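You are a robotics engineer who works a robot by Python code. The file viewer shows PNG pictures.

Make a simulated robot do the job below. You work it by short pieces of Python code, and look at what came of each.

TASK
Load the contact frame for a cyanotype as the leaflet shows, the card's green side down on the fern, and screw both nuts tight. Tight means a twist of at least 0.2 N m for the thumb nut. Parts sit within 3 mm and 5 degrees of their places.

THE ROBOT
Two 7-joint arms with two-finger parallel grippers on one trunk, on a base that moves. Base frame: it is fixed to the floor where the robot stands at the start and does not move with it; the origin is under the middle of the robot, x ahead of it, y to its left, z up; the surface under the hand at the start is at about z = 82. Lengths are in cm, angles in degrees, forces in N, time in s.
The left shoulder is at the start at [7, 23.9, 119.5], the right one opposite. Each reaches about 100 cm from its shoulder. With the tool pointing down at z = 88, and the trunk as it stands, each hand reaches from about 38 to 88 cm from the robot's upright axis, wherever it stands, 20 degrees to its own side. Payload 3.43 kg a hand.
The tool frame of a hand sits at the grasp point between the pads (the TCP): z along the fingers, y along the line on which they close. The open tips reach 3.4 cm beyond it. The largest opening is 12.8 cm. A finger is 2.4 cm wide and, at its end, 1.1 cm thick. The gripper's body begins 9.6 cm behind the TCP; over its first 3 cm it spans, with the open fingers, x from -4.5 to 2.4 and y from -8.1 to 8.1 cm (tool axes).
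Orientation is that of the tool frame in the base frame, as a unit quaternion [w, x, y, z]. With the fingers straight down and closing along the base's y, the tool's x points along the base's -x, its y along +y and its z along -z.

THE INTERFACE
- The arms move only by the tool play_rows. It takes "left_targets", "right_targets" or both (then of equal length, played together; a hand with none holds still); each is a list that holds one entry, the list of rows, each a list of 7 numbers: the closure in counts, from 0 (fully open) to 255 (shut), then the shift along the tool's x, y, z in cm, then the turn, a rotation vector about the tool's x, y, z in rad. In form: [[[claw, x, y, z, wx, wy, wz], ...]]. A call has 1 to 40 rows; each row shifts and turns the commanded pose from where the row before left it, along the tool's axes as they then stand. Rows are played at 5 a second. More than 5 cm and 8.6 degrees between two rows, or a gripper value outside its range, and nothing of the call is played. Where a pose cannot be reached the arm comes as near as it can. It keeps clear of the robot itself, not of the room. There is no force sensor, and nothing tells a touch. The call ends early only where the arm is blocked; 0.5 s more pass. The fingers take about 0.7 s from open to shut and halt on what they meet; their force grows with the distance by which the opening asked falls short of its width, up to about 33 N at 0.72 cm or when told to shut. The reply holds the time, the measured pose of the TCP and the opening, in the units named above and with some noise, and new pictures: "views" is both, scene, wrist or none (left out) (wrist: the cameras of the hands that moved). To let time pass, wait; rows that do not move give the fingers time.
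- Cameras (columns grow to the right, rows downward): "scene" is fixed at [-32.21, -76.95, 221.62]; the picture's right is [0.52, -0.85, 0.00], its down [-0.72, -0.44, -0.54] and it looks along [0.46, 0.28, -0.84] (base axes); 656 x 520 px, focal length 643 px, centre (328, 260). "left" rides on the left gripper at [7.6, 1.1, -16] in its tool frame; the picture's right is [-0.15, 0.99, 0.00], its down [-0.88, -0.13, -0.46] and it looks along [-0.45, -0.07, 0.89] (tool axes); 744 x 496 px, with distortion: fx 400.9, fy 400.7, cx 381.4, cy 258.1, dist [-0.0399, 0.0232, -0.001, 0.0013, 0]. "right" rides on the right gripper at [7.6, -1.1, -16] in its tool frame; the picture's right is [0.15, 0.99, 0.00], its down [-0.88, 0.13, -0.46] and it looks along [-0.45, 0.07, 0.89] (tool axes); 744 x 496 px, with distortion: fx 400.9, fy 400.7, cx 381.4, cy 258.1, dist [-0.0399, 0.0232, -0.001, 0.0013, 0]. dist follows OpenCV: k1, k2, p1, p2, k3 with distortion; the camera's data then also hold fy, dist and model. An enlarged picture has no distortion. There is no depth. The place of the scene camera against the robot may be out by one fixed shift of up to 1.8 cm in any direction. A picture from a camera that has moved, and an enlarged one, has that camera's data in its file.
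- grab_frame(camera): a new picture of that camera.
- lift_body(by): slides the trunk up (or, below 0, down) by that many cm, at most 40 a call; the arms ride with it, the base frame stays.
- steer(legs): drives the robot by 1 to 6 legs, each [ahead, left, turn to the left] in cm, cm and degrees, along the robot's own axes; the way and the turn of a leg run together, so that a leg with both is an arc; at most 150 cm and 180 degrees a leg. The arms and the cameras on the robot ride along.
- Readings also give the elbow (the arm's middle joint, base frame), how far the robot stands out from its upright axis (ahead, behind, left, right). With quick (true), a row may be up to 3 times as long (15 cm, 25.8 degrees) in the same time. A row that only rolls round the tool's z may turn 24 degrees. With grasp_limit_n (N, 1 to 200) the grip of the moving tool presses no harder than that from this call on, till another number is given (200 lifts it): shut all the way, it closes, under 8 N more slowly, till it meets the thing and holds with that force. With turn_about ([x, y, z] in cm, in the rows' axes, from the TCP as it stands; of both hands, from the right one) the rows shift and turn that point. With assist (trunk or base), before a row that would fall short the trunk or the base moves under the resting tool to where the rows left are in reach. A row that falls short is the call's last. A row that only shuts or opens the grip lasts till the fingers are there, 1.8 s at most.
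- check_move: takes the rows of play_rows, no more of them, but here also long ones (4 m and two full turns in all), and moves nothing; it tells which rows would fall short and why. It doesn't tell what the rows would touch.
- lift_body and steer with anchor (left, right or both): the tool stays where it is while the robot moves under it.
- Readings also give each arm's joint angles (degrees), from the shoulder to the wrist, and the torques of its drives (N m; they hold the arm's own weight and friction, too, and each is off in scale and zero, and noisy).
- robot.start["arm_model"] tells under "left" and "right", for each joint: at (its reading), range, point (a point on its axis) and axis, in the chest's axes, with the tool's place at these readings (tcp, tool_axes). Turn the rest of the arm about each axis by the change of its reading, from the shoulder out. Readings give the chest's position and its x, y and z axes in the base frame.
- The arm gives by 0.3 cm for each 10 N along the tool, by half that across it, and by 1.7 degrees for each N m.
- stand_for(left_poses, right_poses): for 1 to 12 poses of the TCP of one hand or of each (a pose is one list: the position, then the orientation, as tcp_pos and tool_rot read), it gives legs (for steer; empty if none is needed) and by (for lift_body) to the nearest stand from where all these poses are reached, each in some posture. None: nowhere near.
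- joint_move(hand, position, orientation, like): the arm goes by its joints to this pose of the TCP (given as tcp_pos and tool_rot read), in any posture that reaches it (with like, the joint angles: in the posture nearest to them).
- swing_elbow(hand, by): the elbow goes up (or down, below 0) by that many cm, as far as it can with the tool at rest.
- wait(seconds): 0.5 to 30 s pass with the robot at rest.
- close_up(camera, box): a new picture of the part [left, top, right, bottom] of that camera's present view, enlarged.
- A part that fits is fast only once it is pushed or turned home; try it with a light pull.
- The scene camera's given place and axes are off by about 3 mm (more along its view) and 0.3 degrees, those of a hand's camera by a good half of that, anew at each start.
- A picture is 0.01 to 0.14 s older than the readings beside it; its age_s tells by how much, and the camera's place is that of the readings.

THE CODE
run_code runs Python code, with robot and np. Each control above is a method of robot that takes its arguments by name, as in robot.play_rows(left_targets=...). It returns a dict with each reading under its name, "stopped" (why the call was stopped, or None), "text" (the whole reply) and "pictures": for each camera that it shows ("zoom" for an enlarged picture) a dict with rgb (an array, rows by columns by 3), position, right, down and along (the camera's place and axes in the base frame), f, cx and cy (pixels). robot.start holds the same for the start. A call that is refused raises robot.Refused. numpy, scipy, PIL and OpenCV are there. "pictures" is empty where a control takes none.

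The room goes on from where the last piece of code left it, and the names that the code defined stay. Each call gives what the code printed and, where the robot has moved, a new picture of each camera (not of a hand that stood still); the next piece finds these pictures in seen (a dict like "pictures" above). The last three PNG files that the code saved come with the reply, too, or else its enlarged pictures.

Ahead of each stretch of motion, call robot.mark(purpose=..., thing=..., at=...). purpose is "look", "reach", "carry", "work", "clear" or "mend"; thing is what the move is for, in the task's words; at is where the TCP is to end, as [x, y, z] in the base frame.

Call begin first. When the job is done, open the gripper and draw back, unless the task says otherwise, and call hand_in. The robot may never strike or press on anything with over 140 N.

Request:
begin()

```text
The code runs in /workdir/runs/start0.
t: 0.0
left_tcp_pos: [51.97, 4.9, 111.7]
left_tool_rot: [0.0, 0.0, 1.0, 0.001]
left_finger_gap: 12.77
left_joint angles: [105.8, 23.3, -84.8, 107.5, -72.8, 96.3, -94.2]
left_joint torques: [25.71, 0.49, 5.12, -0.36, -0.16, -0.12, 0.23]
left_elbow: [46.02, 37.82, 130.85]
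right_tcp_pos: [45.49, -39.63, 112.33]
right_tool_rot: [-0.001, 0.0, 1.0, 0.001]
right_finger_gap: 12.81
right_joint angles: [-16.6, 127.0, 20.9, 120.5, -58.5, 73.2, -141.9]
right_joint torques: [13.69, 19.23, 5.69, -3.44, 0.1, -0.08, -0.09]
right_elbow: [17.31, -57.8, 144.11]
trunk travel left (down, up): [-67.5, 26.5]
robot x, y, heading: [0.08, -0.01, -0.1]
stands out: [57.0, 29.9, 44.3, 66.5]
chest position: [0.52, -0.18, 119.46]
chest axes: [[1.0, 0.0, -0.0035], [0.0, 1.0, 0.0012], [0.0035, -0.0012, 1.0]]
at 0 s; pictures: scene, right, left
```

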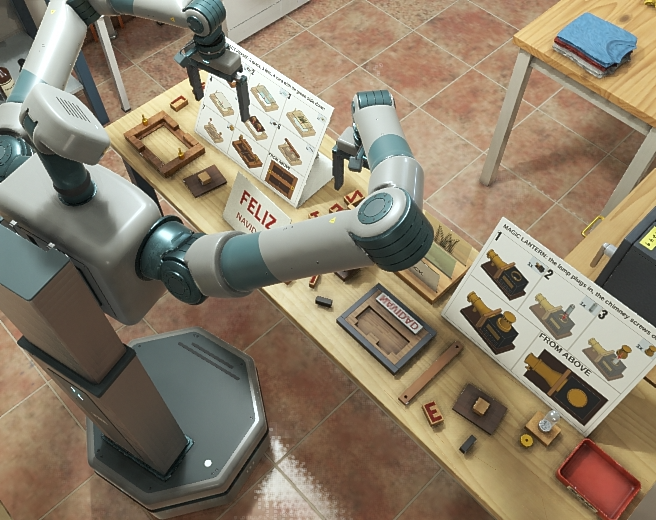

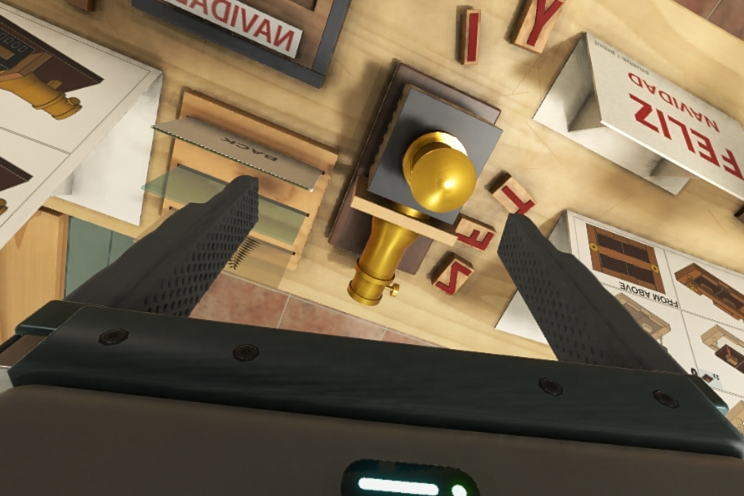

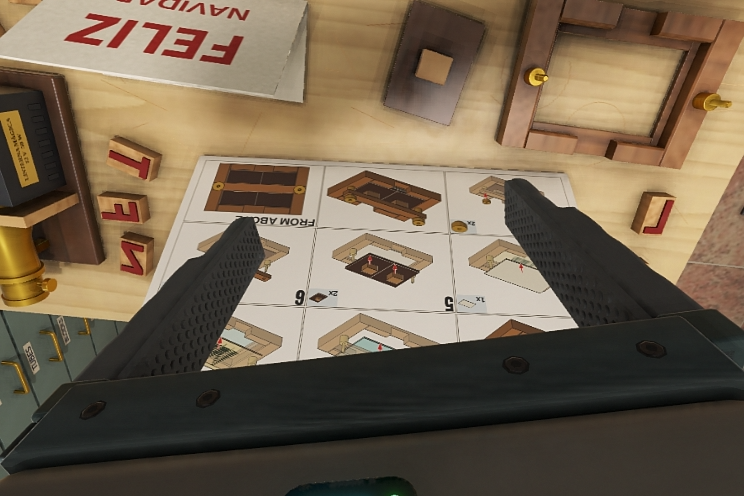

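```python
from PIL import Image
import cv2
def save(p,name):
    Image.fromarray(np.asarray(p['rgb']).astype(np.uint8)).save(name)
print(robot.start.keys())
for k,v in robot.start.items():
    if k not in('pictures','text'): print(k,v)
r=robot.close_up(camera='scene',box=[180,30,350,215]); print(r['text']); z1=r['pictures']['zoom']; print(z1['rgb'].shape, {k:v for k,v in z1.items() if k!='rgb'}); save(z1,'a.png')
r=robot.close_up(camera='scene',box=[110,80,250,210]); z2=r['pictures']['zoom']; save(z2,'b.png')
r=robot.close_up(camera='left',box=[160,140,600,380]); z3=r['pictures']['zoom']; save(z3,'c.png')
```

```text
dict_keys(['stopped', 'text', 't', 'left_tcp_pos', 'left_tool_rot', 'left_finger_gap', 'left_joint angles', 'left_joint torques', 'left_elbow', 'right_tcp_pos', 'right_tool_rot', 'right_finger_gap', 'right_joint angles', 'right_joint torques', 'right_elbow', 'trunk travel left (down, up)', 'robot x, y, heading', 'stands out', 'chest position', 'chest axes', 'pictures', 'arm_model'])
stopped None
t 0.0
left_tcp_pos [51.97, 4.9, 111.7]
left_tool_rot [0.0, 0.0, 1.0, 0.001]
left_finger_gap 12.77
left_joint angles [105.8, 23.3, -84.8, 107.5, -72.8, 96.3, -94.2]
left_joint torques [25.71, 0.49, 5.12, -0.36, -0.16, -0.12, 0.23]
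left_elbow [46.02, 37.82, 130.85]
right_tcp_pos [45.49, -39.63, 112.33]
right_tool_rot [-0.001, 0.0, 1.0, 0.001]
right_finger_gap 12.81
right_joint angles [-16.6, 127.0, 20.9, 120.5, -58.5, 73.2, -141.9]
right_joint torques [13.69, 19.23, 5.69, -3.44, 0.1, -0.08, -0.09]
right_elbow [17.31, -57.8, 144.11]
trunk travel left (down, up) [-67.5, 26.5]
robot x, y, heading [0.08, -0.01, -0.1]
stands out [57.0, 29.9, 44.3, 66.5]
chest position [0.52, -0.18, 119.46]
chest axes [[1.0, 0.0, -0.0035], [0.0, 1.0, 0.0012], [0.0035, -0.0012, 1.0]]
arm_model {'left': {'at': [105.82, 23.35, -84.79, 107.48, -72.75, 96.32, -94.17], 'range': [[-66.0, 170.0], [-23.0, 147.0], [-147.0, 147.0], [2.0, 144.0], [-164.0, 164.0], [-115.0, 115.0], [-172.0, 172.0]], 'point': [[6.58, 16.47, 0.04], [6.58, 24.09, 0.03], [17.92, 29.18, 3.28], [45.54, 38.09, 11.51], [49.42, 27.76, 13.7], [51.09, 5.07, 16.27], [51.12, 5.06, 10.77]], 'axis': [[0.0, -1.0, 0.0012], [-0.2761, 0.0011, 0.9611], [-0.8824, -0.3966, -0.253], [0.3095, -0.0844, -0.9471], [-0.0728, 0.991, -0.1121], [0.9972, 0.074, 0.0062], [-0.0063, 0.0015, 1.0]], 'slides': [False, False, False, False, False, False, False], 'tcp': [51.23, 5.04, -7.33], 'tool_axes': [[-1.0, -0.0013, -0.0063], [-0.0013, 1.0, -0.0016], [0.0063, -0.0015, -1.0]]}, 'right': {'at': [-16.55, 127.04, 20.93, 120.53, -58.54, 73.21, -141.9], 'range': [[-66.0, 170.0], [-23.0, 147.0], [-147.0, 147.0], [2.0, 144.0], [-164.0, 164.0], [-115.0, 115.0], [-172.0, 172.0]], 'point': [[6.58, -16.19, 0.08], [6.58, -23.8, 0.09], [8.76, -34.05, 7.53], [17.03, -57.27, 24.93], [27.26, -52.79, 23.5], [44.54, -39.27, 16.97], [44.57, -39.28, 11.47]], 'axis': [[0.0, -1.0, 0.0012], [-0.9596, 0.0003, 0.2815], [0.1696, -0.7975, 0.579], [-0.133, 0.5636, 0.8153], [0.755, 0.5905, -0.2851], [-0.6171, 0.7869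, -0.0045], [0.0059, -0.001, -1.0]], 'slides': [False, False, False, False, False, False, False], 'tcp': [44.68, -39.3, -6.62], 'tool_axes': [[-1.0, 0.0, -0.0059], [0.0, 1.0, -0.001], [0.0059, -0.001, -1.0]]}}
2.81 times; it has an f, cx and cy of its own
(520, 656, 3) {'position': array([-32.21, -76.95, 221.62]), 'right': array([ 0.5209, -0.8536,  0.    ]), 'down': array([-0.7195, -0.4391, -0.5381]), 'along': array([ 0.4593,  0.2803, -0.8429]), 'f': 1806.4, 'cx': 505.1, 'cy': 646.5, 'age_s': 0.087}
at 0 s; pictures: a.png, b.png, c.png
```

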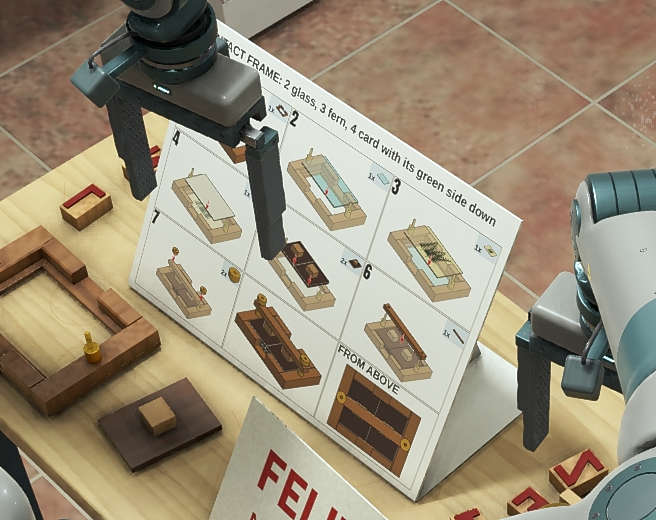

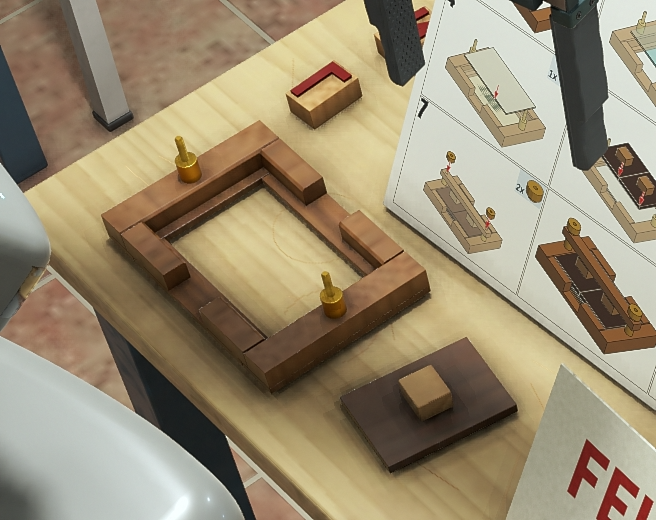

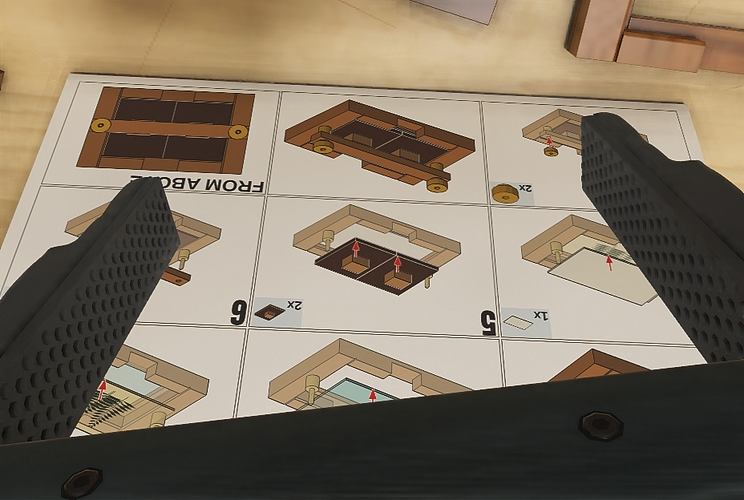

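```python
def zoom(cam,box,name):
    r=robot.close_up(camera=cam,box=box); z=r['pictures']['zoom']; save(z,name); return z
z1=zoom('scene',[225,50,335,140],'a.png')
z2=zoom('scene',[190,85,300,175],'b.png')
z3=zoom('scene',[220,115,330,205],'c.png')
```

```text
at 0 s; pictures: a.png, b.png, c.png
```

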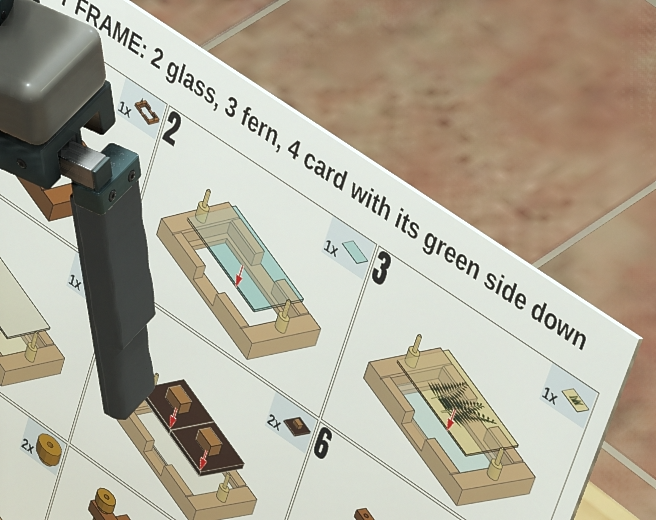

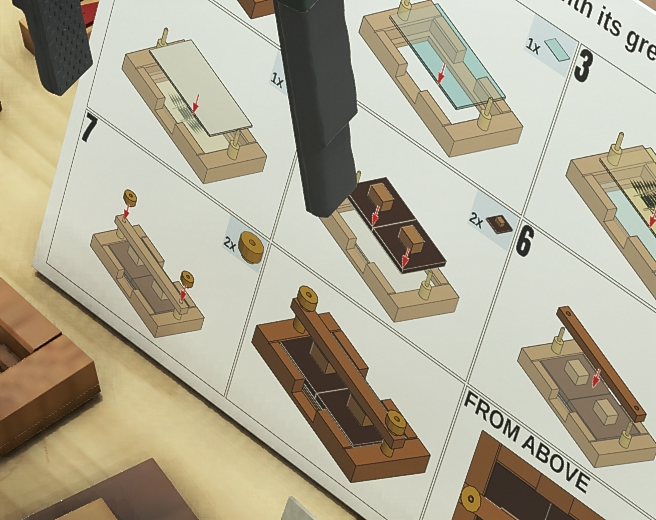

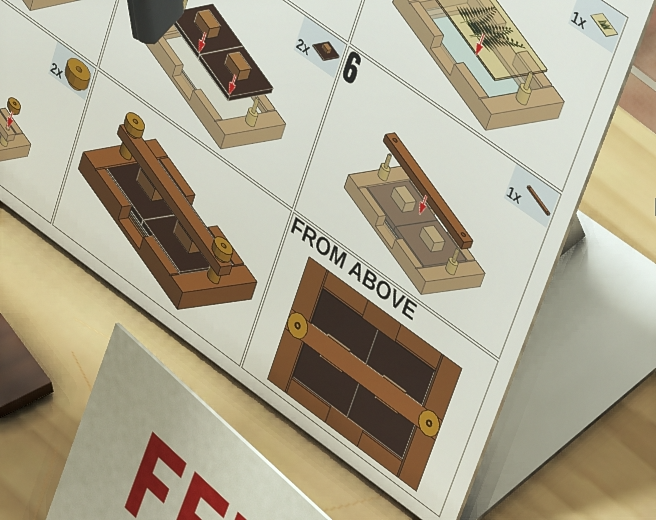

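```python
z1=zoom('scene',[380,220,500,320],'a.png')
z2=zoom('scene',[385,325,575,475],'b.png')
z3=zoom('right',[120,70,360,310],'c.png')
```

```text
at 0 s; pictures: a.png, b.png, c.png
```

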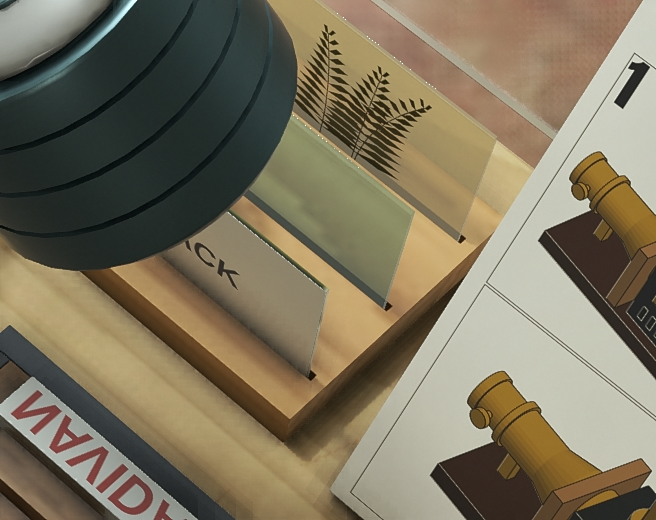

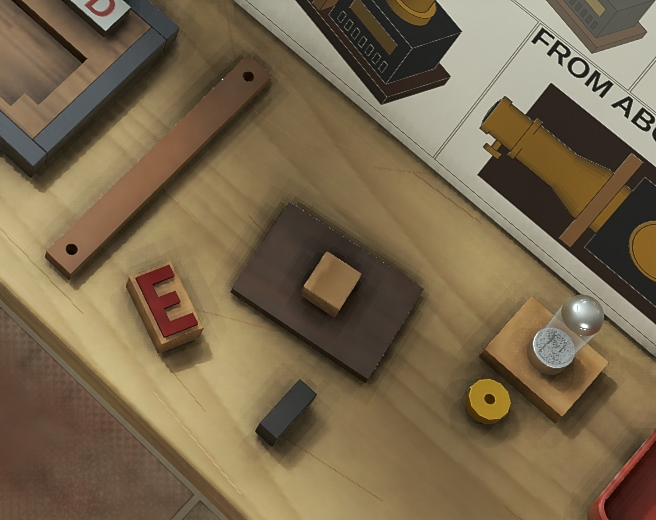

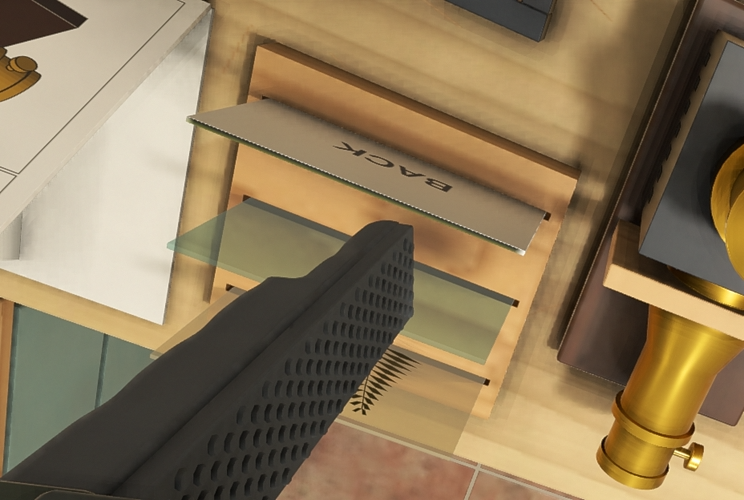

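```python
z1=zoom('scene',[240,160,420,340],'a.png')
z2=zoom('scene',[490,390,656,520],'b.png')
z3=zoom('right',[400,0,744,340],'c.png')
```

```text
at 0 s; pictures: a.png, b.png, c.png
```

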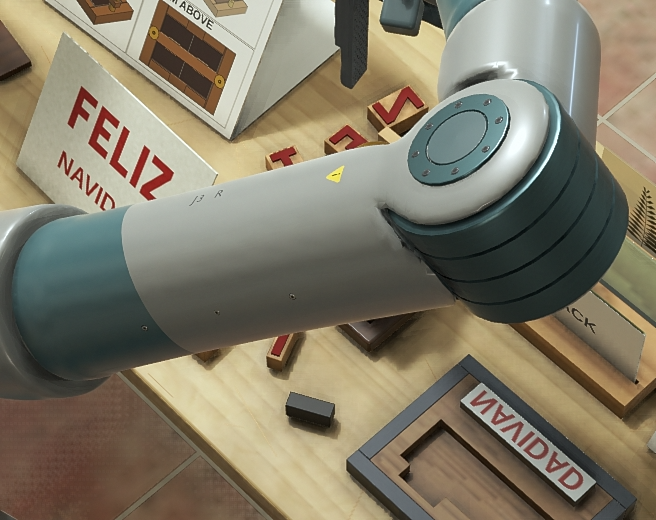

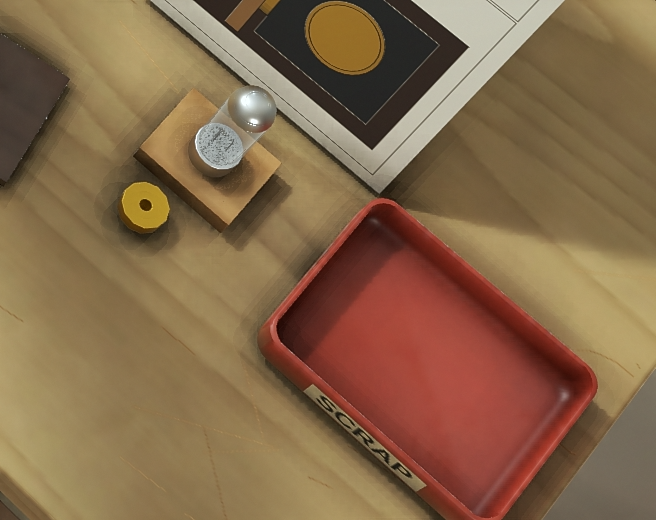

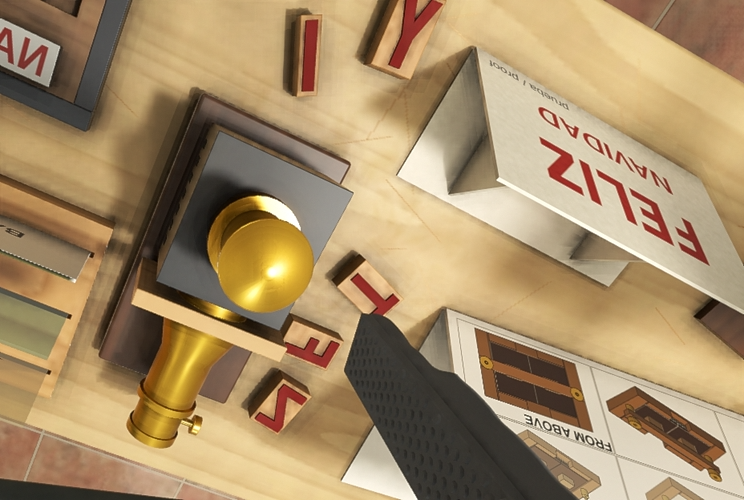

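```python
z1=zoom('left',[470,0,744,190],'a.png')
z2=zoom('left',[0,0,330,330],'b.png')
z3=zoom('scene',[90,30,260,180],'c.png')
```

```text
at 0 s; pictures: a.png, b.png, c.png
```

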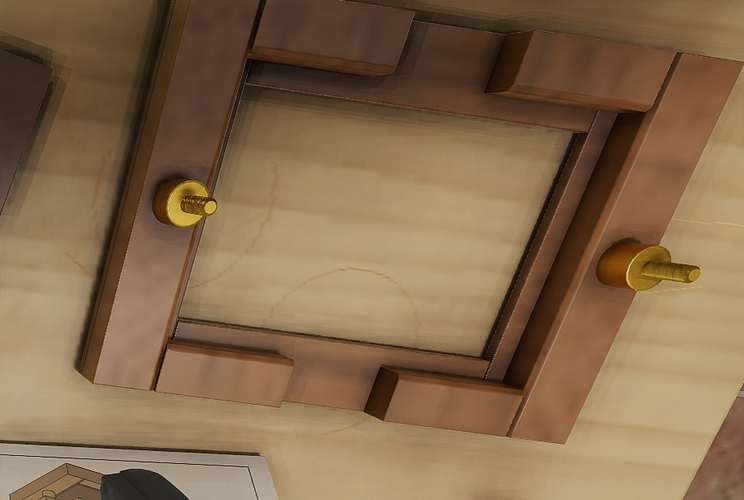

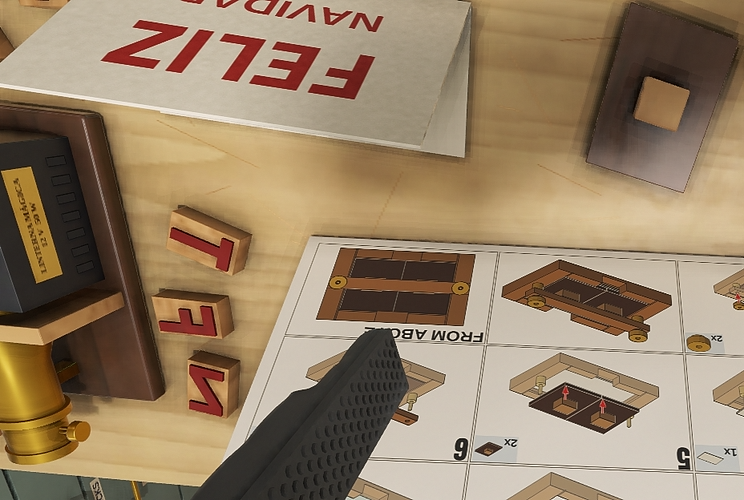

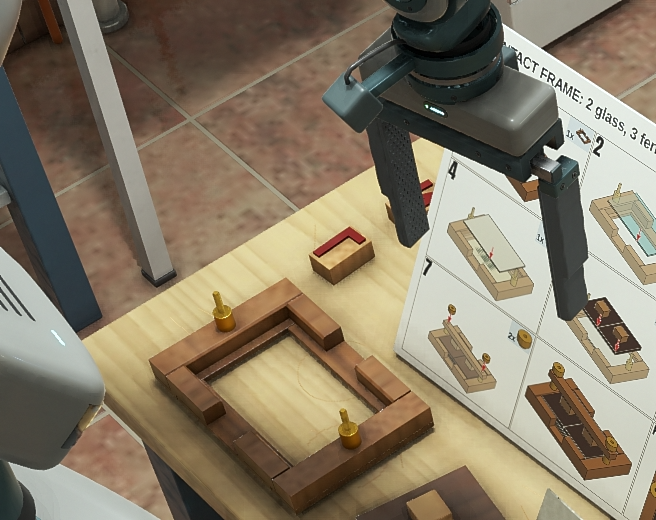

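```python
from scipy.spatial.transform import Rotation as Rot
np.set_printoptions(precision=2,suppress=True,linewidth=160)
S=robot.start['pictures']
print({k:{a:b for a,b in v.items() if a!='rgb'} for k,v in S.items()})
def ray(p,u,v):
    f=p['f']; fy=p.get('fy',f)
    if p.get('dist') is not None:
        K=np.array([[f,0,p['cx']],[0,fy,p['cy']],[0,0,1.]])
        x,y=cv2.undistortPoints(np.array([[[u,v]]],float),K,np.array(p['dist'],float))[0,0]
    else: x,y=(u-p['cx'])/f,(v-p['cy'])/fy
    d=np.array(p['along'])+x*np.array(p['right'])+y*np.array(p['down'])
    return np.array(p['position'],float),d/np.linalg.norm(d)
def bp(p,u,v,z):
    o,d=ray(p,u,v); return o+d*(z-o[2])/d[2]
def proj(p,X):
    X=np.atleast_2d(np.array(X,float))-np.array(p['position'])
    c=np.stack([X@np.array(p['right']),X@np.array(p['down']),X@np.array(p['along'])],1)
    f=p['f']; fy=p.get('fy',f)
    K=np.array([[f,0,p['cx']],[0,fy,p['cy']],[0,0,1.]])
    D=np.array(p['dist'],float) if p.get('dist') is not None else np.zeros(5)
    return cv2.projectPoints(c,np.zeros(3),np.zeros(3),K,D)[0][:,0]
def tri(*obs):
    A=np.zeros((3,3));b=np.zeros(3);R=[]
    for p,u,v in obs:
        o,d=ray(p,u,v); M=np.eye(3)-np.outer(d,d); A+=M;b+=M@o;R.append((o,d))
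    X=np.linalg.solve(A,b)
    return X,[round(float(np.linalg.norm(np.cross(X-o,d))),2) for o,d in R]
sc=S['scene']
for n,(u,v) in dict(frame=(165,145),board1=(205,181),rack=(430,275),bar_near=(404,398),bar_far=(457,347),board2=(480,408),nut=(527,441),lamp=(544,428),tbl_nl=(103,128),tbl_n=(480,520),scrap=(598,480),chase=(386,329)).items():
    print(n,bp(sc,u,v,82))
zF=zoom('scene',[110,80,250,210],'a.png'); zL=zoom('left',[470,0,744,190],'b.png')
print('stud L',tri((zF,179,139),(zL,693,273)))
print('stud R',tri((zF,326,275),(zL,209,207)))
print('top far-left',tri((zF,261,121),(zL,566,443)))
print('top far-right',tri((zF,427,268),(zL,93,383)))
print('bot far-right',tri((zF,430,293),(zL,79,371)))
print('top near-left',tri((zF,102,215),(zL,744,62)))
```

```text
{'scene': {'position': array([-32.21, -76.95, 221.62]), 'right': array([ 0.52, -0.85,  0.  ]), 'down': array([-0.72, -0.44, -0.54]), 'along': array([ 0.46,  0.28, -0.84]), 'f': 642.7, 'cx': 328.0, 'cy': 260.0, 'age_s': 0.087}, 'right': {'position': array([ 37.83, -40.62, 128.46]), 'right': array([-0.15,  0.99,  0.  ]), 'down': array([0.88, 0.13, 0.46]), 'along': array([ 0.45,  0.07, -0.89]), 'f': 400.9, 'cx': 381.4, 'cy': 258.1, 'fy': 400.7, 'dist': array([-0.04,  0.02, -0.  ,  0.  ,  0.  ]), 'model': 'radial', 'age_s': 0.077}, 'left': {'position': array([ 44.47,   5.9 , 127.69]), 'right': array([0.14, 0.99, 0.  ]), 'down': array([ 0.88, -0.13,  0.46]), 'along': array([ 0.45, -0.07, -0.89]), 'f': 400.9, 'cx': 381.4, 'cy': 258.1, 'fy': 400.7, 'dist': array([-0.04,  0.02, -0.  ,  0.  ,  0.  ]), 'model': 'radial', 'age_s': 0.095}}
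frame [53.05 30.64 82.  ]
board1 [48.33 12.5  82.  ]
rack [ 53.5  -54.98  82.  ]
bar_near [ 21.17 -64.56  82.  ]
bar_far [ 38.91 -69.4   82.  ]
board2 [ 27.98 -80.23  82.  ]
nut [ 26.47 -92.07  82.  ]
lamp [ 31.14 -94.18  82.  ]
tbl_nl [48.76 50.65 82.  ]
tbl_n [  6.15 -90.01  82.  ]
scrap [  26.49 -108.03   82.  ]
chase [ 34.3  -52.75  82.  ]
stud L (array([52.31, 34.77, 92.23]), [0.38, 0.38])
stud R (array([48.19, 19.09, 91.55]), [0.01, 0.01])
top far-left (array([58.13, 32.96, 90.25]), [0.17, 0.17])
top far-right (array([54.17, 16.08, 88.31]), [0.26, 0.26])
bot far-right (array([54.21, 16.3 , 85.61]), [0.18, 0.18])
top near-left (array([46.64, 38.39, 87.76]), [0.41, 0.41])
at 0 s; pictures: a.png, b.png
```

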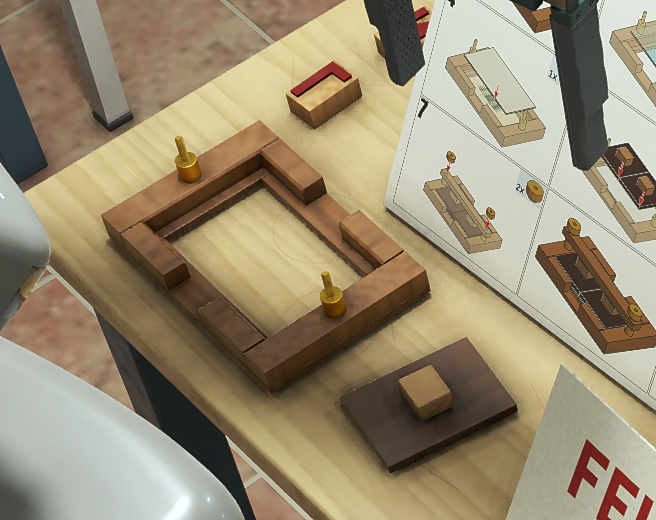

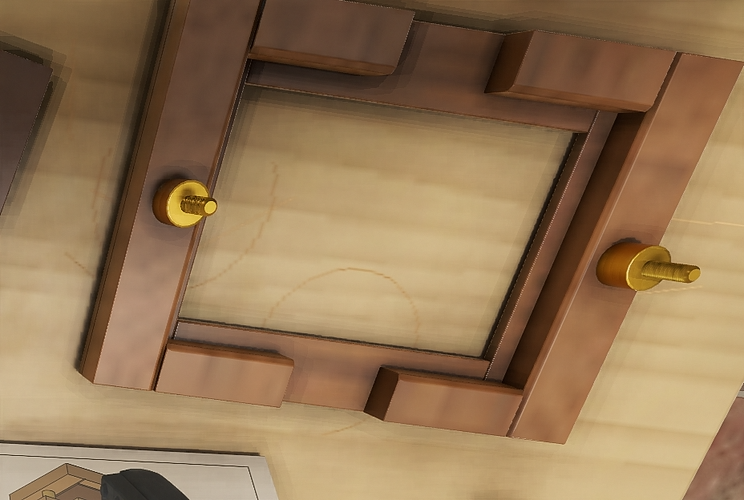

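```python
zl=zoom('left',[80,70,340,290],'a.png'); zr=zoom('right',[420,100,680,340],'b.png'); zs=zoom('scene',[270,150,380,240],'c.png')
```

```text
at 0 s; pictures: a.png, b.png, c.png
```

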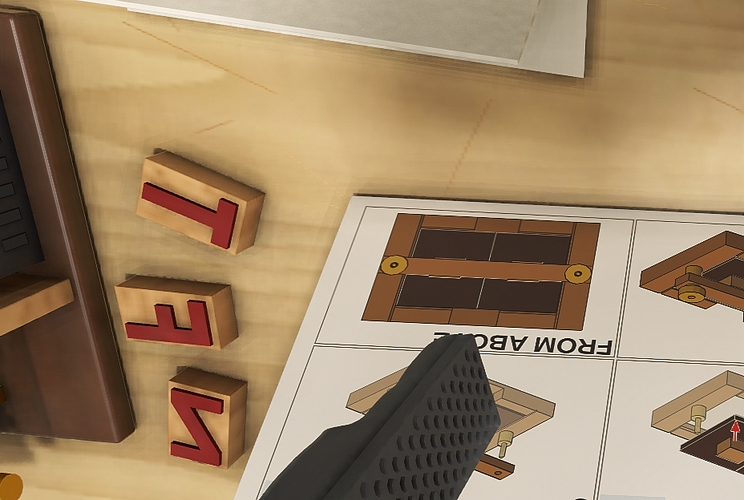

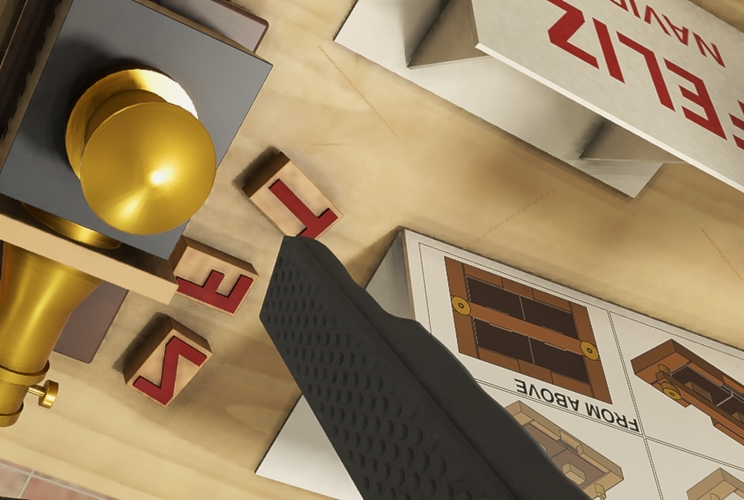

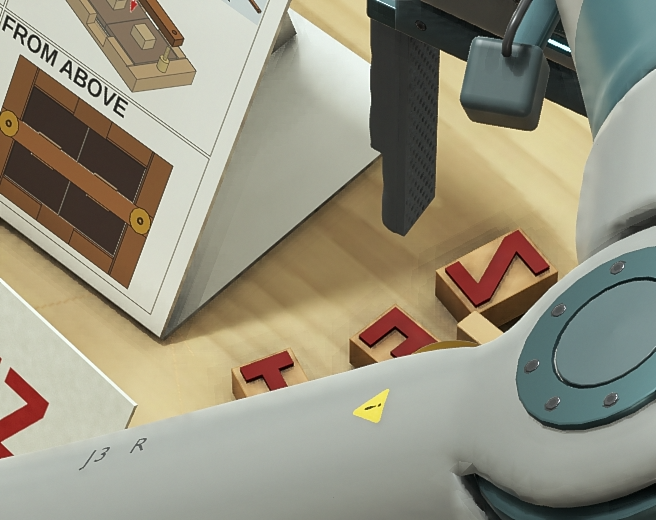

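```python
P={}
P['sign']=tri((zl,584,77),(zr,634,197))
P['leafc']=tri((zl,354,196),(zr,404,229))
P['n1']=tri((zl,394,265),(zr,461,306))
P['n2']=tri((zl,577,274),(zr,589,350))
P['scr']=tri((zl,277,94),(zr,394,134))
for k,v in P.items(): print(k,v)
for k,uv in dict(leafc=(163,337),n1=(140,221),n2=(9,123)).items():
    X=P[k][0]; o,d=ray(zs,*uv); e=(X-o)-d*((X-o)@d); print(k,proj(zs,X),uv,e, bp(zs,*uv,X[2]))
```

```text
sign (array([47.63, -3.04, 82.29]), [0.21, 0.21])
leafc (array([ 51.43, -15.7 ,  82.48]), [0.2, 0.2])
n1 (array([ 54.18, -13.03,  86.5 ]), [0.19, 0.19])
n2 (array([55.82, -4.57, 86.51]), [0.22, 0.22])
scr (array([ 46.26, -17.97,  81.86]), [0.24, 0.24])
leafc [[158.   373.51]] (163, 337) [-1.28 -0.5  -1.01] [ 53.33 -14.74  82.48]
n1 [[138.33 256.32]] (140, 221) [-1.12 -0.59 -1.01] [ 55.97 -11.96  86.5 ]
n2 [[  6.53 158.83]] (9, 123) [-1.16 -0.55 -1.07] [57.69 -3.43 86.51]
at 0 s; pictures: none, as the robot has not moved
```

```python
SH=np.array([-1.19,-0.55,-1.03])
def fix(p):
    q=dict(p); q['position']=np.array(p['position'])+SH; return q
def zoom(cam,box,name=None):
    r=robot.close_up(camera=cam,box=box); z=r['pictures']['zoom']
    if name: save(z,name)
    return fix(z) if cam=='scene' else z
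zF=fix(zF); sc=fix(S['scene'])
pts={'studL':((179,139),(693,273)),'studR':((326,275),(209,207)),'topFL':((261,121),(566,443)),'topFR':((427,268),(93,383)),'botFR':((430,293),(79,371)),'topNL':((102,215),(744,62)),'inFL':((262,181),(483,358))}
for k,(a,b) in pts.items(): print(k,tri((zF,*a),(zL,*b)))
zA=zoom('left',[490,0,640,170],'a.png'); zB=zoom('left',[600,0,744,180],'b.png'); zC=zoom('scene',[115,100,215,190],'c.png')
```

```text
studL (array([53.19, 37.4 , 88.23]), [0.07, 0.07])
studR (array([48.55, 20.39, 88.02]), [0.0, 0.0])
topFL (array([60.36, 36.93, 84.26]), [0.12, 0.12])
topFR (array([54.88, 17.22, 84.62]), [0.02, 0.02])
botFR (array([54.87, 17.38, 81.96]), [0.06, 0.06])
topNL (array([46.85, 40.33, 84.59]), [0.07, 0.07])
inFL (array([56.63, 34.01, 82.75]), [0.04, 0.04])
at 0 s; pictures: a.png, b.png, c.png
```

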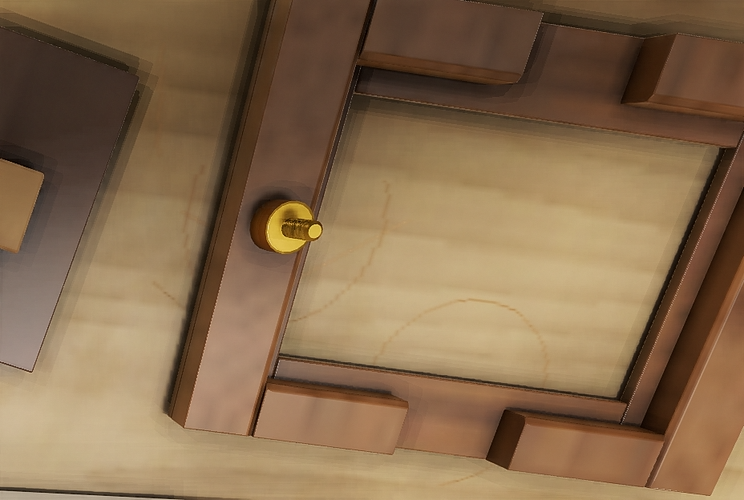

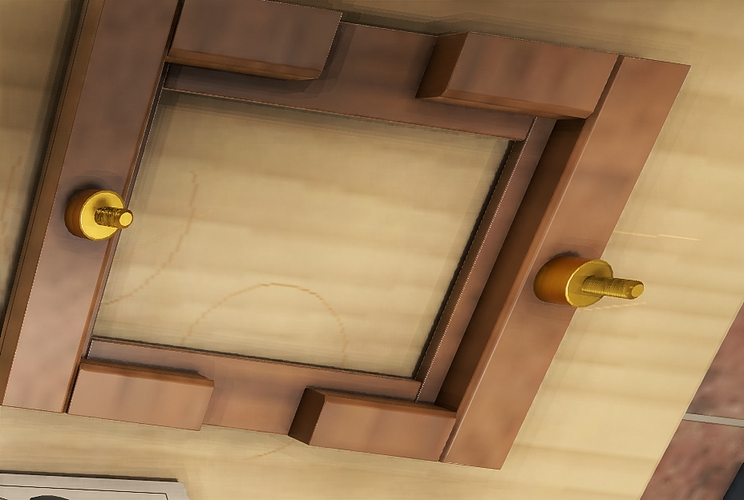

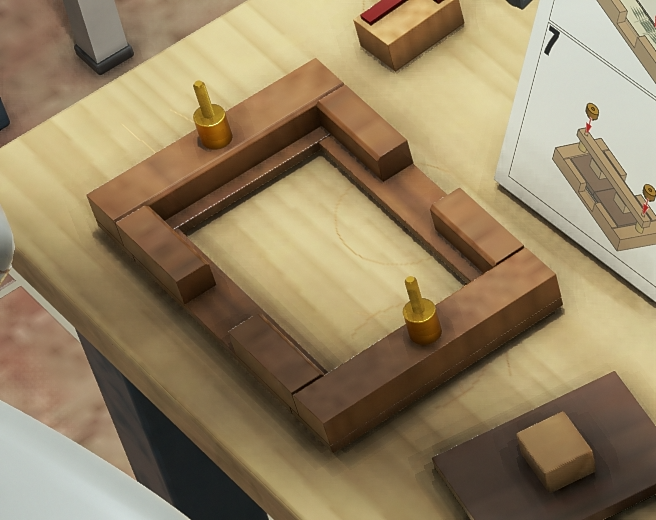

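```python
from scipy.optimize import least_squares
names=['x','y','yaw','z0','La','Lb','Pa','Pb','h','hl','Wa','Wb','N','Sa','hs','hc']
x0=[50.8,28.8,-15.5,82.1,10.2,7,7.7,5,2.4,.6,6.6,4,2.2,8.9,6,4]
def fw(d,a,b,z):
    t=np.radians(d['yaw']); eb=np.array([np.cos(t),np.sin(t),0]); ea=np.array([-np.sin(t),np.cos(t),0])
    return np.array([d['x'],d['y'],d['z0']])+a*ea+b*eb+np.array([0,0,z])
OBS=[(zA,167,413,'-La,Lb,0'),(zA,184,429,'-La,Lb,h'),(zA,251,436,'-Pa,Lb,h'),(zA,394,454,'-N,Lb,h'),(zA,509,471,'N,Lb,h'),(zA,486,459,'N,Lb,hl'),(zA,504,408,'N,Pb,hl'),(zA,647,488,'Pa,Lb,h'),(zA,627,403,'Wa,Wb,hl'),(zA,734,149,'Wa,-Wb,hl'),(zA,622,102,'N,-Pb,hl'),(zA,667,35,'N,-Lb,h'),(zA,544,12,'-N,-Lb,h'),(zA,315,231,'-Sa,0,hs'),(zA,291,226,'-Sa,0,hc'),
(zB,691,66,'La,-Lb,h'),(zB,500,468,'La,Lb,h'),(zB,619,56,'Pa,-Lb,h'),(zB,440,462,'Pa,Lb,h'),(zB,637,290,'Sa,0,hs'),(zB,589,284,'Sa,0,hc'),(zB,125,219,'-Sa,0,hs'),(zB,553,118,'Pa,-Pb,hl'),
(zC,87,195,'La,-Lb,h'),(zC,317,58,'La,Lb,h'),(zC,556,275,'-La,Lb,h'),(zC,563,305,'-La,Lb,0'),(zC,327,422,'-La,-Lb,h'),(zC,333,449,'-La,-Lb,0'),(zC,199,85,'Sa,0,hs'),(zC,410,281,'-Sa,0,hs'),(zC,320,143,'Wa,Wb,hl'),(zC,209,116,'Sa,0,hc'),(zC,419,310,'-Sa,0,hc')]
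def res(x):
    d=dict(zip(names,x)); r=[]
    for p,u,v,e in OBS:
        X=fw(d,*eval(e,{},d)); r+=list(proj(p,X)[0]-[u,v])
    return r
s=least_squares(res,x0); FR=dict(zip(names,s.x)); print({k:round(v,2) for k,v in FR.items()}); print(np.round(s.fun).reshape(-1,2).T)
rA=zoom('right',[135,80,245,230],'a.png'); rB=zoom('right',[230,130,360,300],'b.png'); rC=zoom('scene',[385,215,495,315],'c.png')
```

```text
{'x': np.float64(50.89), 'y': np.float64(28.9), 'yaw': np.float64(-15.33), 'z0': np.float64(82.3), 'La': np.float64(10.15), 'Lb': np.float64(6.94), 'Pa': np.float64(7.6), 'Pb': np.float64(5.08), 'h': np.float64(2.13), 'hl': np.float64(0.51), 'Wa': np.float64(6.68), 'Wb': np.float64(4.27), 'N': np.float64(2.17), 'Sa': np.float64(8.87), 'hs': np.float64(5.93), 'hc': np.float64(3.79)}
[[ 2. -0.  1. -0. -3. -1. -1. -2. -1. -0. -3.  7. -0. -1. -1. -2. -0. -0. -1. -2. -1.  0.  4. -2. -2.  1.  1. -3.  1. -1.  1. -1. -1.  1.]
 [ 2. -2. -1. -0. -3. -1.  1. -2. -1. -1.  1. -1.  2.  0.  2.  1.  0. -0. -2. -0. -1.  0.  1. -1. -1. -1. -2.  1.  3. -2. -2. -1. -2. -0.]]
at 0 s; pictures: a.png, b.png, c.png
```

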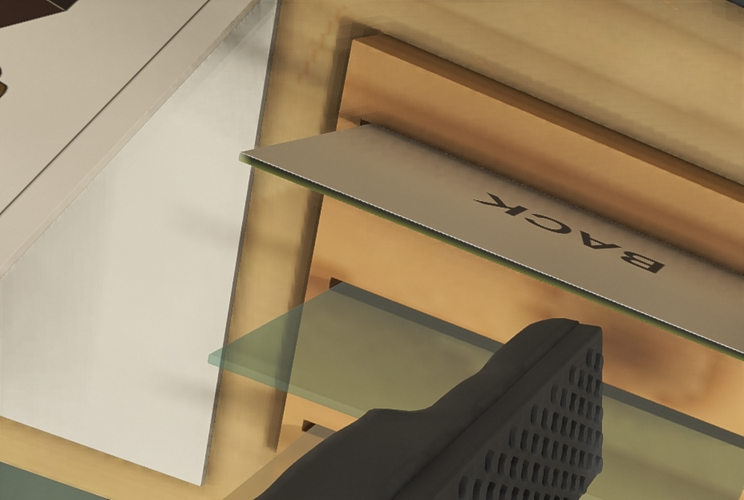

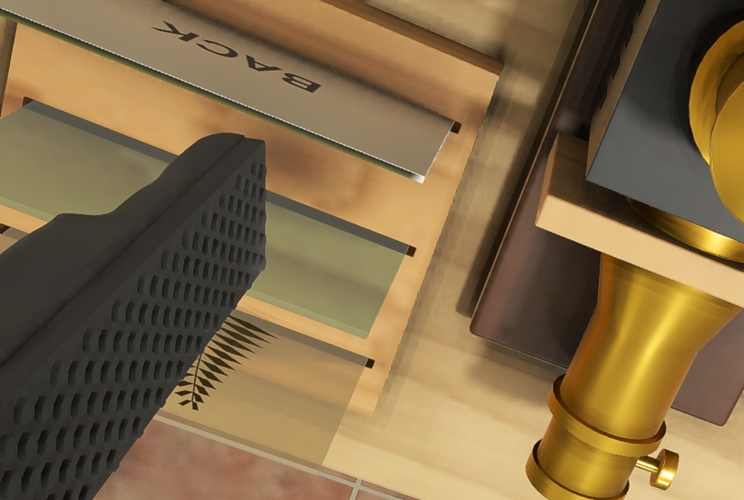

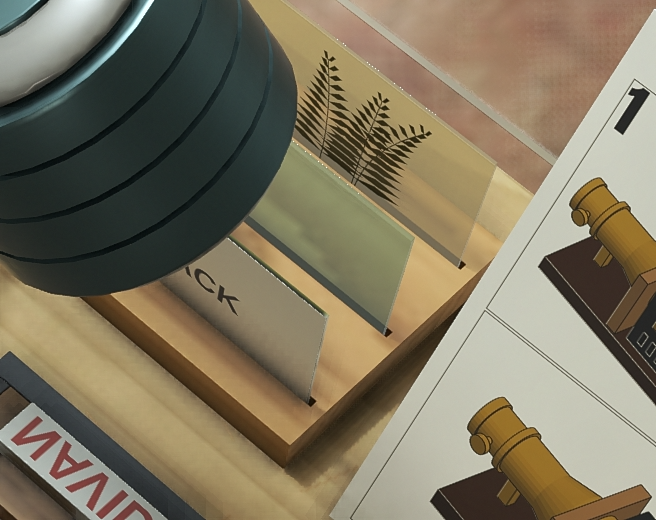

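```python
for k,a,b in [('card top R',(241,156),(327,315)),('card slot R',(361,122),(314,404)),('glass top R',(209,358),(414,238)),('glass slot R',(331,280),(390,334)),('fern slot R',(304,423),(464,266)),('rack near R top',(354,38),(289,444))]:
    print(k,tri((rA,*a),(rC,*b)))
for z in (92,92.5,93):
    print(z,'card',bp(rA,241,156,z),bp(rB,422,180,z),np.linalg.norm(bp(rA,241,156,z)-bp(rB,422,180,z)))
    print(z,'glass',bp(rA,209,358,z),bp(rB,366,337,z),np.linalg.norm(bp(rA,209,358,z)-bp(rB,366,337,z)))
    print(z,'fern',bp(rC,496,163,z),bp(rB,322,466,z))
for uv in [(459,128),(413,252),(372,364),(501,73),(372,414)]: print(bp(rB,*uv,84.3))
print('lantern top', bp(S['right'],443,180,100),bp(S['right'],443,180,104))
print(tri((S['right'],366,296),(S['left'],25,290)))
```

```text
card top R (array([ 46.11, -59.44,  92.85]), [0.04, 0.04])
card slot R (array([ 46.42, -59.9 ,  84.73]), [0.0, 0.0])
glass top R (array([ 51.84, -60.98,  92.81]), [0.01, 0.01])
glass slot R (array([ 51.7 , -61.27,  84.73]), [0.02, 0.02])
fern slot R (array([ 57.  , -62.65,  84.69]), [0.03, 0.03])
rack near R top (array([ 43.91, -59.88,  84.78]), [0.05, 0.05])
92 card [ 46.34 -59.92  92.  ] [ 50.18 -45.37  92.  ] 15.044922687060575
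92 glass [ 52.17 -61.45  92.  ] [ 56.06 -46.89  92.  ] 15.075623894387052
92 fern [ 58.09 -62.35  92.  ] [ 61.5  -48.23  92.  ]
92.5 card [ 46.23 -59.65  92.5 ] [ 50.01 -45.3   92.5 ] 14.838601750595123
92.5 glass [ 51.97 -61.17  92.5 ] [ 55.81 -46.8   92.5 ] 14.86888193203946
92.5 fern [ 57.73 -62.41  92.5 ] [ 61.17 -48.12  92.5 ]
93 card [ 46.11 -59.39  93.  ] [ 49.84 -45.24  93.  ] 14.632280814129675
93 glass [ 51.77 -60.88  93.  ] [ 55.56 -46.72  93.  ] 14.662139969691856
93 fern [ 57.37 -62.47  93.  ] [ 60.85 -48.02  93.  ]
[ 50.53 -45.11  84.3 ]
[ 55.84 -46.52  84.3 ]
[ 61.13 -47.9   84.3 ]
[ 48.21 -43.73  84.3 ]
[ 63.54 -47.78  84.3 ]
lantern top [ 45.26 -34.94 100.  ] [ 44.22 -35.74 104.  ]
(array([ 62.67, -38.59,  88.93]), [0.27, 0.27])
at 0 s; pictures: none, as the robot has not moved
```

```python
from scipy.spatial.transform import Slerp
from scipy.interpolate import CubicSpline, PchipInterpolator
def q2R(q): return Rot.from_quat([q[1],q[2],q[3],q[0]]).as_matrix()
def R2q(R):
    q=Rot.from_matrix(R).as_quat(); return [float(q[3]),float(q[0]),float(q[1]),float(q[2])]
def Rz(d): return Rot.from_euler('z',d,degrees=True).as_matrix()
def Rx(d): return Rot.from_euler('x',d,degrees=True).as_matrix()
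def Ry(d): return Rot.from_euler('y',d,degrees=True).as_matrix()
RD=np.diag([-1.,1,-1])
def down(yaw): return Rz(yaw)@RD
ST=dict(robot.start)
CMD={h:[np.array(ST[h+'_tcp_pos'],float),q2R(ST[h+'_tool_rot']),0] for h in('left','right')}
def meas(h,r=None):
    r=r or ST; return np.array(r[h+'_tcp_pos'],float),q2R(r[h+'_tool_rot'])
def gap2c(g): return float(np.clip(255*(1-g/12.8),0,255))
def dense(start,wps,blend):
    # waypoints (p,R,claw[,vmax]); returns dense samples with time cost, corners rounded
    P=[start[0]];Rs=[start[1]];C=[start[2]];V=[4.0]
    for w in wps:
        p1=np.array(w[0],float);R1=w[1] if w[1] is not None else Rs[-1];c1=C[-1] if len(w)<3 or w[2] is None else w[2]; v=w[3] if len(w)>3 else 4.2
        p0,R0,c0=P[-1],Rs[-1],C[-1]; rv=Rot.from_matrix(R0.T@R1).as_rotvec()
        n=max(2,int(np.ceil(max(np.linalg.norm(p1-p0)/0.1,np.degrees(np.linalg.norm(rv))/0.18))))
        for i in range(1,n+1):
            s=i/n;P.append(p0+(p1-p0)*s);Rs.append(R0@Rot.from_rotvec(rv*s).as_matrix());C.append(c0+(c1-c0)*s);V.append(v)
    P=np.array(P);Q=Rot.from_matrix(np.array(Rs)).as_quat()
    for i in range(1,len(Q)):
        if Q[i]@Q[i-1]<0: Q[i]=-Q[i]
    k=int(blend/0.1)
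    if k>0 and len(wps)>1:
        n=len(P);P2=P.copy();Q2=Q.copy()
        for i in range(n):
            m=min(k,i,n-1-i);P2[i]=P[i-m:i+m+1].mean(0);Q2[i]=Q[i-m:i+m+1].mean(0)
        P=P2;Q=Q2/np.linalg.norm(Q2,axis=1,keepdims=True)
    RR=Rot.from_quat(Q);V=np.array(V)
    ds=np.maximum(np.linalg.norm(np.diff(P,axis=0),axis=1),np.degrees((RR[:-1].inv()*RR[1:]).magnitude())/1.8)+1e-6
    v=V[1:].copy();a=1.6
    vv=0.5
    for i in range(len(v)): vv=min(v[i],np.sqrt(vv*vv+2*a*ds[i]));v[i]=vv
    vv=0.4
    for i in range(len(v)-1,-1,-1): vv=min(v[i],np.sqrt(vv*vv+2*a*ds[i]));v[i]=vv
    T=np.concatenate([[0],np.cumsum(ds/v)])
    return T,P,RR,np.array(C)
def torows(start,D,n):
    T,P,RR,C=D; ts=np.linspace(0,T[-1],n+1)[1:]; ts[-1]=T[-1]
    sl=Slerp(T,RR);p,R=start[0],start[1];rows=[];poses=[]
    for t in ts:
        p1=np.array([np.interp(t,T,P[:,j]) for j in range(3)]);R1=sl(t).as_matrix();c=float(np.interp(t,T,C))
        rows.append([round(c)]+[float(x) for x in R.T@(p1-p)]+[float(x) for x in Rot.from_matrix(R.T@R1).as_rotvec()]);p,R=p1,R1;poses.append([p1,R1,round(c)])
    return rows,poses
def plan(left=None,right=None,blend=3,starts=None,nmin=1):
    st=starts or CMD;D={h:dense(st[h],w,blend) for h,w in(('left',left),('right',right)) if w}
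    n=max(nmin,max(int(np.ceil(d[0][-1])) for d in D.values()))
    return {h:torows(st[h],d,n) for h,d in D.items()}
def check(left=None,right=None,blend=3):
    pl=plan(left,right,blend); n=len(next(iter(pl.values()))[0])
    if n>40:
        D={h:dense(CMD[h],w,blend) for h,w in(('left',left),('right',right)) if w}; pl={h:torows(CMD[h],d,40) for h,d in D.items()}
    r=robot.check_move(**{h+'_targets':[v[0]] for h,v in pl.items()}); print(n,'rows:',r['text']); return r
AM=robot.start['arm_model']
def fk(h,q,st=None):
    st=st or ST;m=AM[h];T=np.eye(4);pts=[];axs=[]
    for i in range(7):
        a=np.array(m['axis'][i]);a=a/np.linalg.norm(a);p=np.array(m['point'][i]);pts.append(T[:3,:3]@p+T[:3,3]);axs.append(T[:3,:3]@a)
        R=Rot.from_rotvec(a*np.radians(q[i]-m['at'][i])).as_matrix();A=np.eye(4);A[:3,:3]=R;A[:3,3]=p-R@p;T=T@A
    Cx=np.array(st['chest axes']).T;c=np.array(st['chest position'])
    return Cx@(T[:3,:3]@np.array(m['tcp'])+T[:3,3])+c, Cx@T[:3,:3]@np.array(m['tool_axes']).T, np.array(pts)@Cx.T+c, np.array(axs)@Cx.T
def ik(h,p,R,q0,st=None,w=0.01):
    rg=np.array(AM[h]['range']);q0=np.clip(np.array(q0,float),rg[:,0]+2.1,rg[:,1]-2.1)
    def f(q):
        a,b,_,_=fk(h,q,st);return np.concatenate([a-p,30*Rot.from_matrix(b.T@R).as_rotvec(),w*(q-q0)*0.1])
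    s=least_squares(f,q0,bounds=(rg[:,0]+2,rg[:,1]-2));return s.x,np.linalg.norm(s.fun[:6])
for h in('left','right'): print(fk(h,ST[h+'_joint angles'])[0],ST[h+'_tcp_pos'])
q=ST['right_joint angles']
for yaw in (75,-105):
    qq=q
    for s_ in np.linspace(0,1,6)[1:]:
        qq,e=ik('right',np.array([45.5,-39.6,112.3])*(1-s_)+s_*np.array([53.8,-53.9,94.5]),down(yaw*s_),qq)
    print(yaw,qq,e)
    check(right=[([53.8,-53.9,106],down(yaw/2)),([53.8,-53.9,100],down(yaw)),([53.8,-53.9,94.5],down(yaw))])
# heights of obstacles
zs2=zoom('scene',[200,20,400,230],'a.png'); zs3=zoom('scene',[420,190,656,450],'b.png')
```

```text
[ 51.72   4.83 111.93] [51.97, 4.9, 111.7]
[ 45.17 -39.48 112.59] [45.49, -39.63, 112.33]
75 [ -41.93  145.    -25.    101.   -162.    -25.44 -133.03] 8.210788538876606
13 rows: right hand would fall short: row 5, 6, 7, 8, 9, 10, 11 (row 5: joint 7 at its end (1 is at the shoulder); short by 2.8 cm and 6.0 degrees; another posture of the arm reaches the last pose; with assist the robot looks for a place from which the rows are in reach)
-105 [-39.3  131.97   1.82  98.15 -54.46  47.01 -65.05] 4.405955304051938e-05
17 rows: every row is in reach
at 0 s; pictures: scene, a.png, b.png
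```

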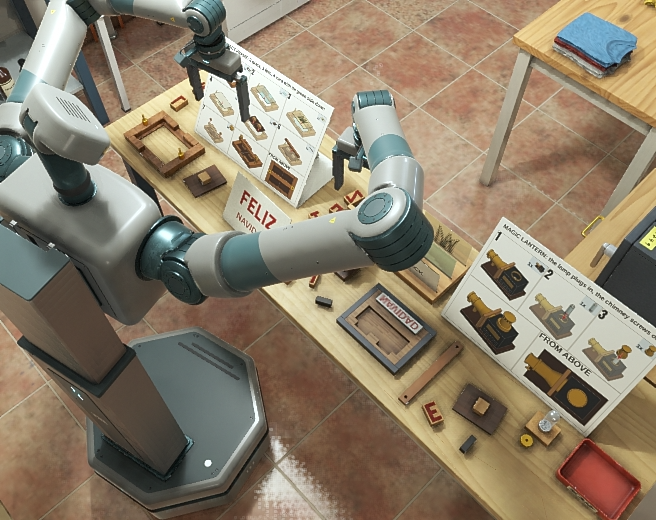

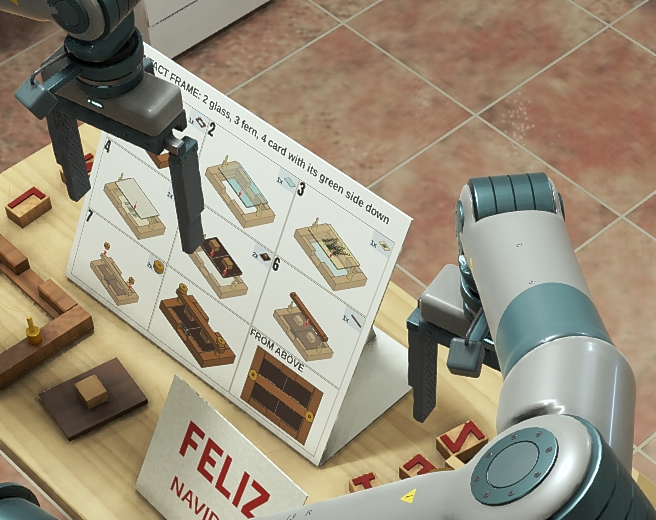

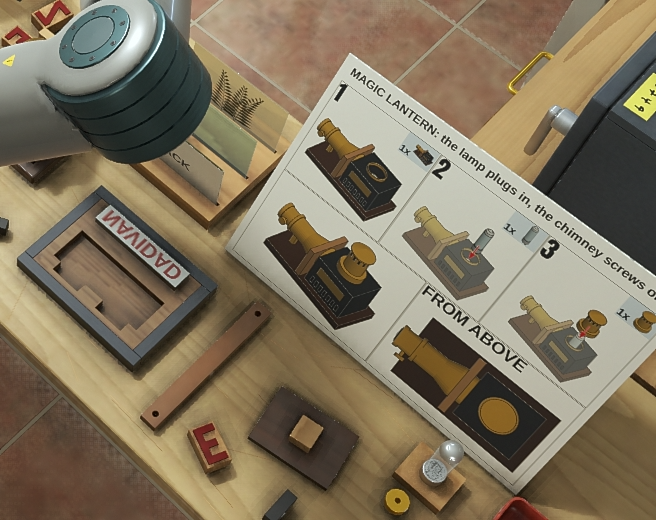

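```python
def top_corner(p,bl,br,tl):
    A=bp(p,*bl,82.2);B=bp(p,*br,82.2);n=(B-A)/np.linalg.norm(B-A);o,d=ray(p,*tl);return A,B,o+d*((A-o)@n)/(d@n)
print('leaflet',top_corner(zs2,(320,465),(67,276),(411,219)))
print('lantern leaflet',top_corner(zs3,(227,250),(519,496),(349,53)))
rs=zoom('right',[520,20,744,210],'a.png')
print('sign', tri((zs2,175,375),(S['left'],283,97)), bp(zs2,136,489,82.2), tri((S['right'],603,98),(zs2,307,496)))
o,d=ray(zs,445,341)
for z in (94,96,98,100,102,104): print(z,bp(zs,445,341,z),bp(S['right'],443,180,z),bp(S['right'],443,213,z))
zfern=zoom('scene',[280,98,324,146],'b.png')
zfern2=zoom('scene',[420,215,480,275],'c.png')
```

```text
leaflet (array([ 51.88, -15.6 ,  82.2 ]), array([59.79, 25.14, 82.2 ]), array([ 66.1 , -18.36, 108.13]))
lantern leaflet (array([ 42.84, -63.18,  82.2 ]), array([  32.22, -103.45,   82.2 ]), array([ 56.2 , -66.71, 109.33]))
sign (array([46.3 , -2.06, 94.5 ]), [0.04, 0.04]) [38.83 -0.44 82.2 ] (array([ 38.24, -24.04,  97.99]), [0.39, 0.39])
94 [ 52.38 -30.35  94.  ] [ 46.83 -33.75  94.  ] [ 49.85 -33.08  94.  ]
96 [ 51.05 -31.08  96.  ] [ 46.31 -34.14  96.  ] [ 49.15 -33.52  96.  ]
98 [ 49.72 -31.81  98.  ] [ 45.79 -34.54  98.  ] [ 48.46 -33.96  98.  ]
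100 [ 48.4  -32.54 100.  ] [ 45.26 -34.94 100.  ] [ 47.76 -34.39 100.  ]
102 [ 47.07 -33.27 102.  ] [ 44.74 -35.34 102.  ] [ 47.06 -34.83 102.  ]
104 [ 45.75 -34.   104.  ] [ 44.22 -35.74 104.  ] [ 46.36 -35.27 104.  ]
at 0 s; pictures: a.png, b.png, c.png
```

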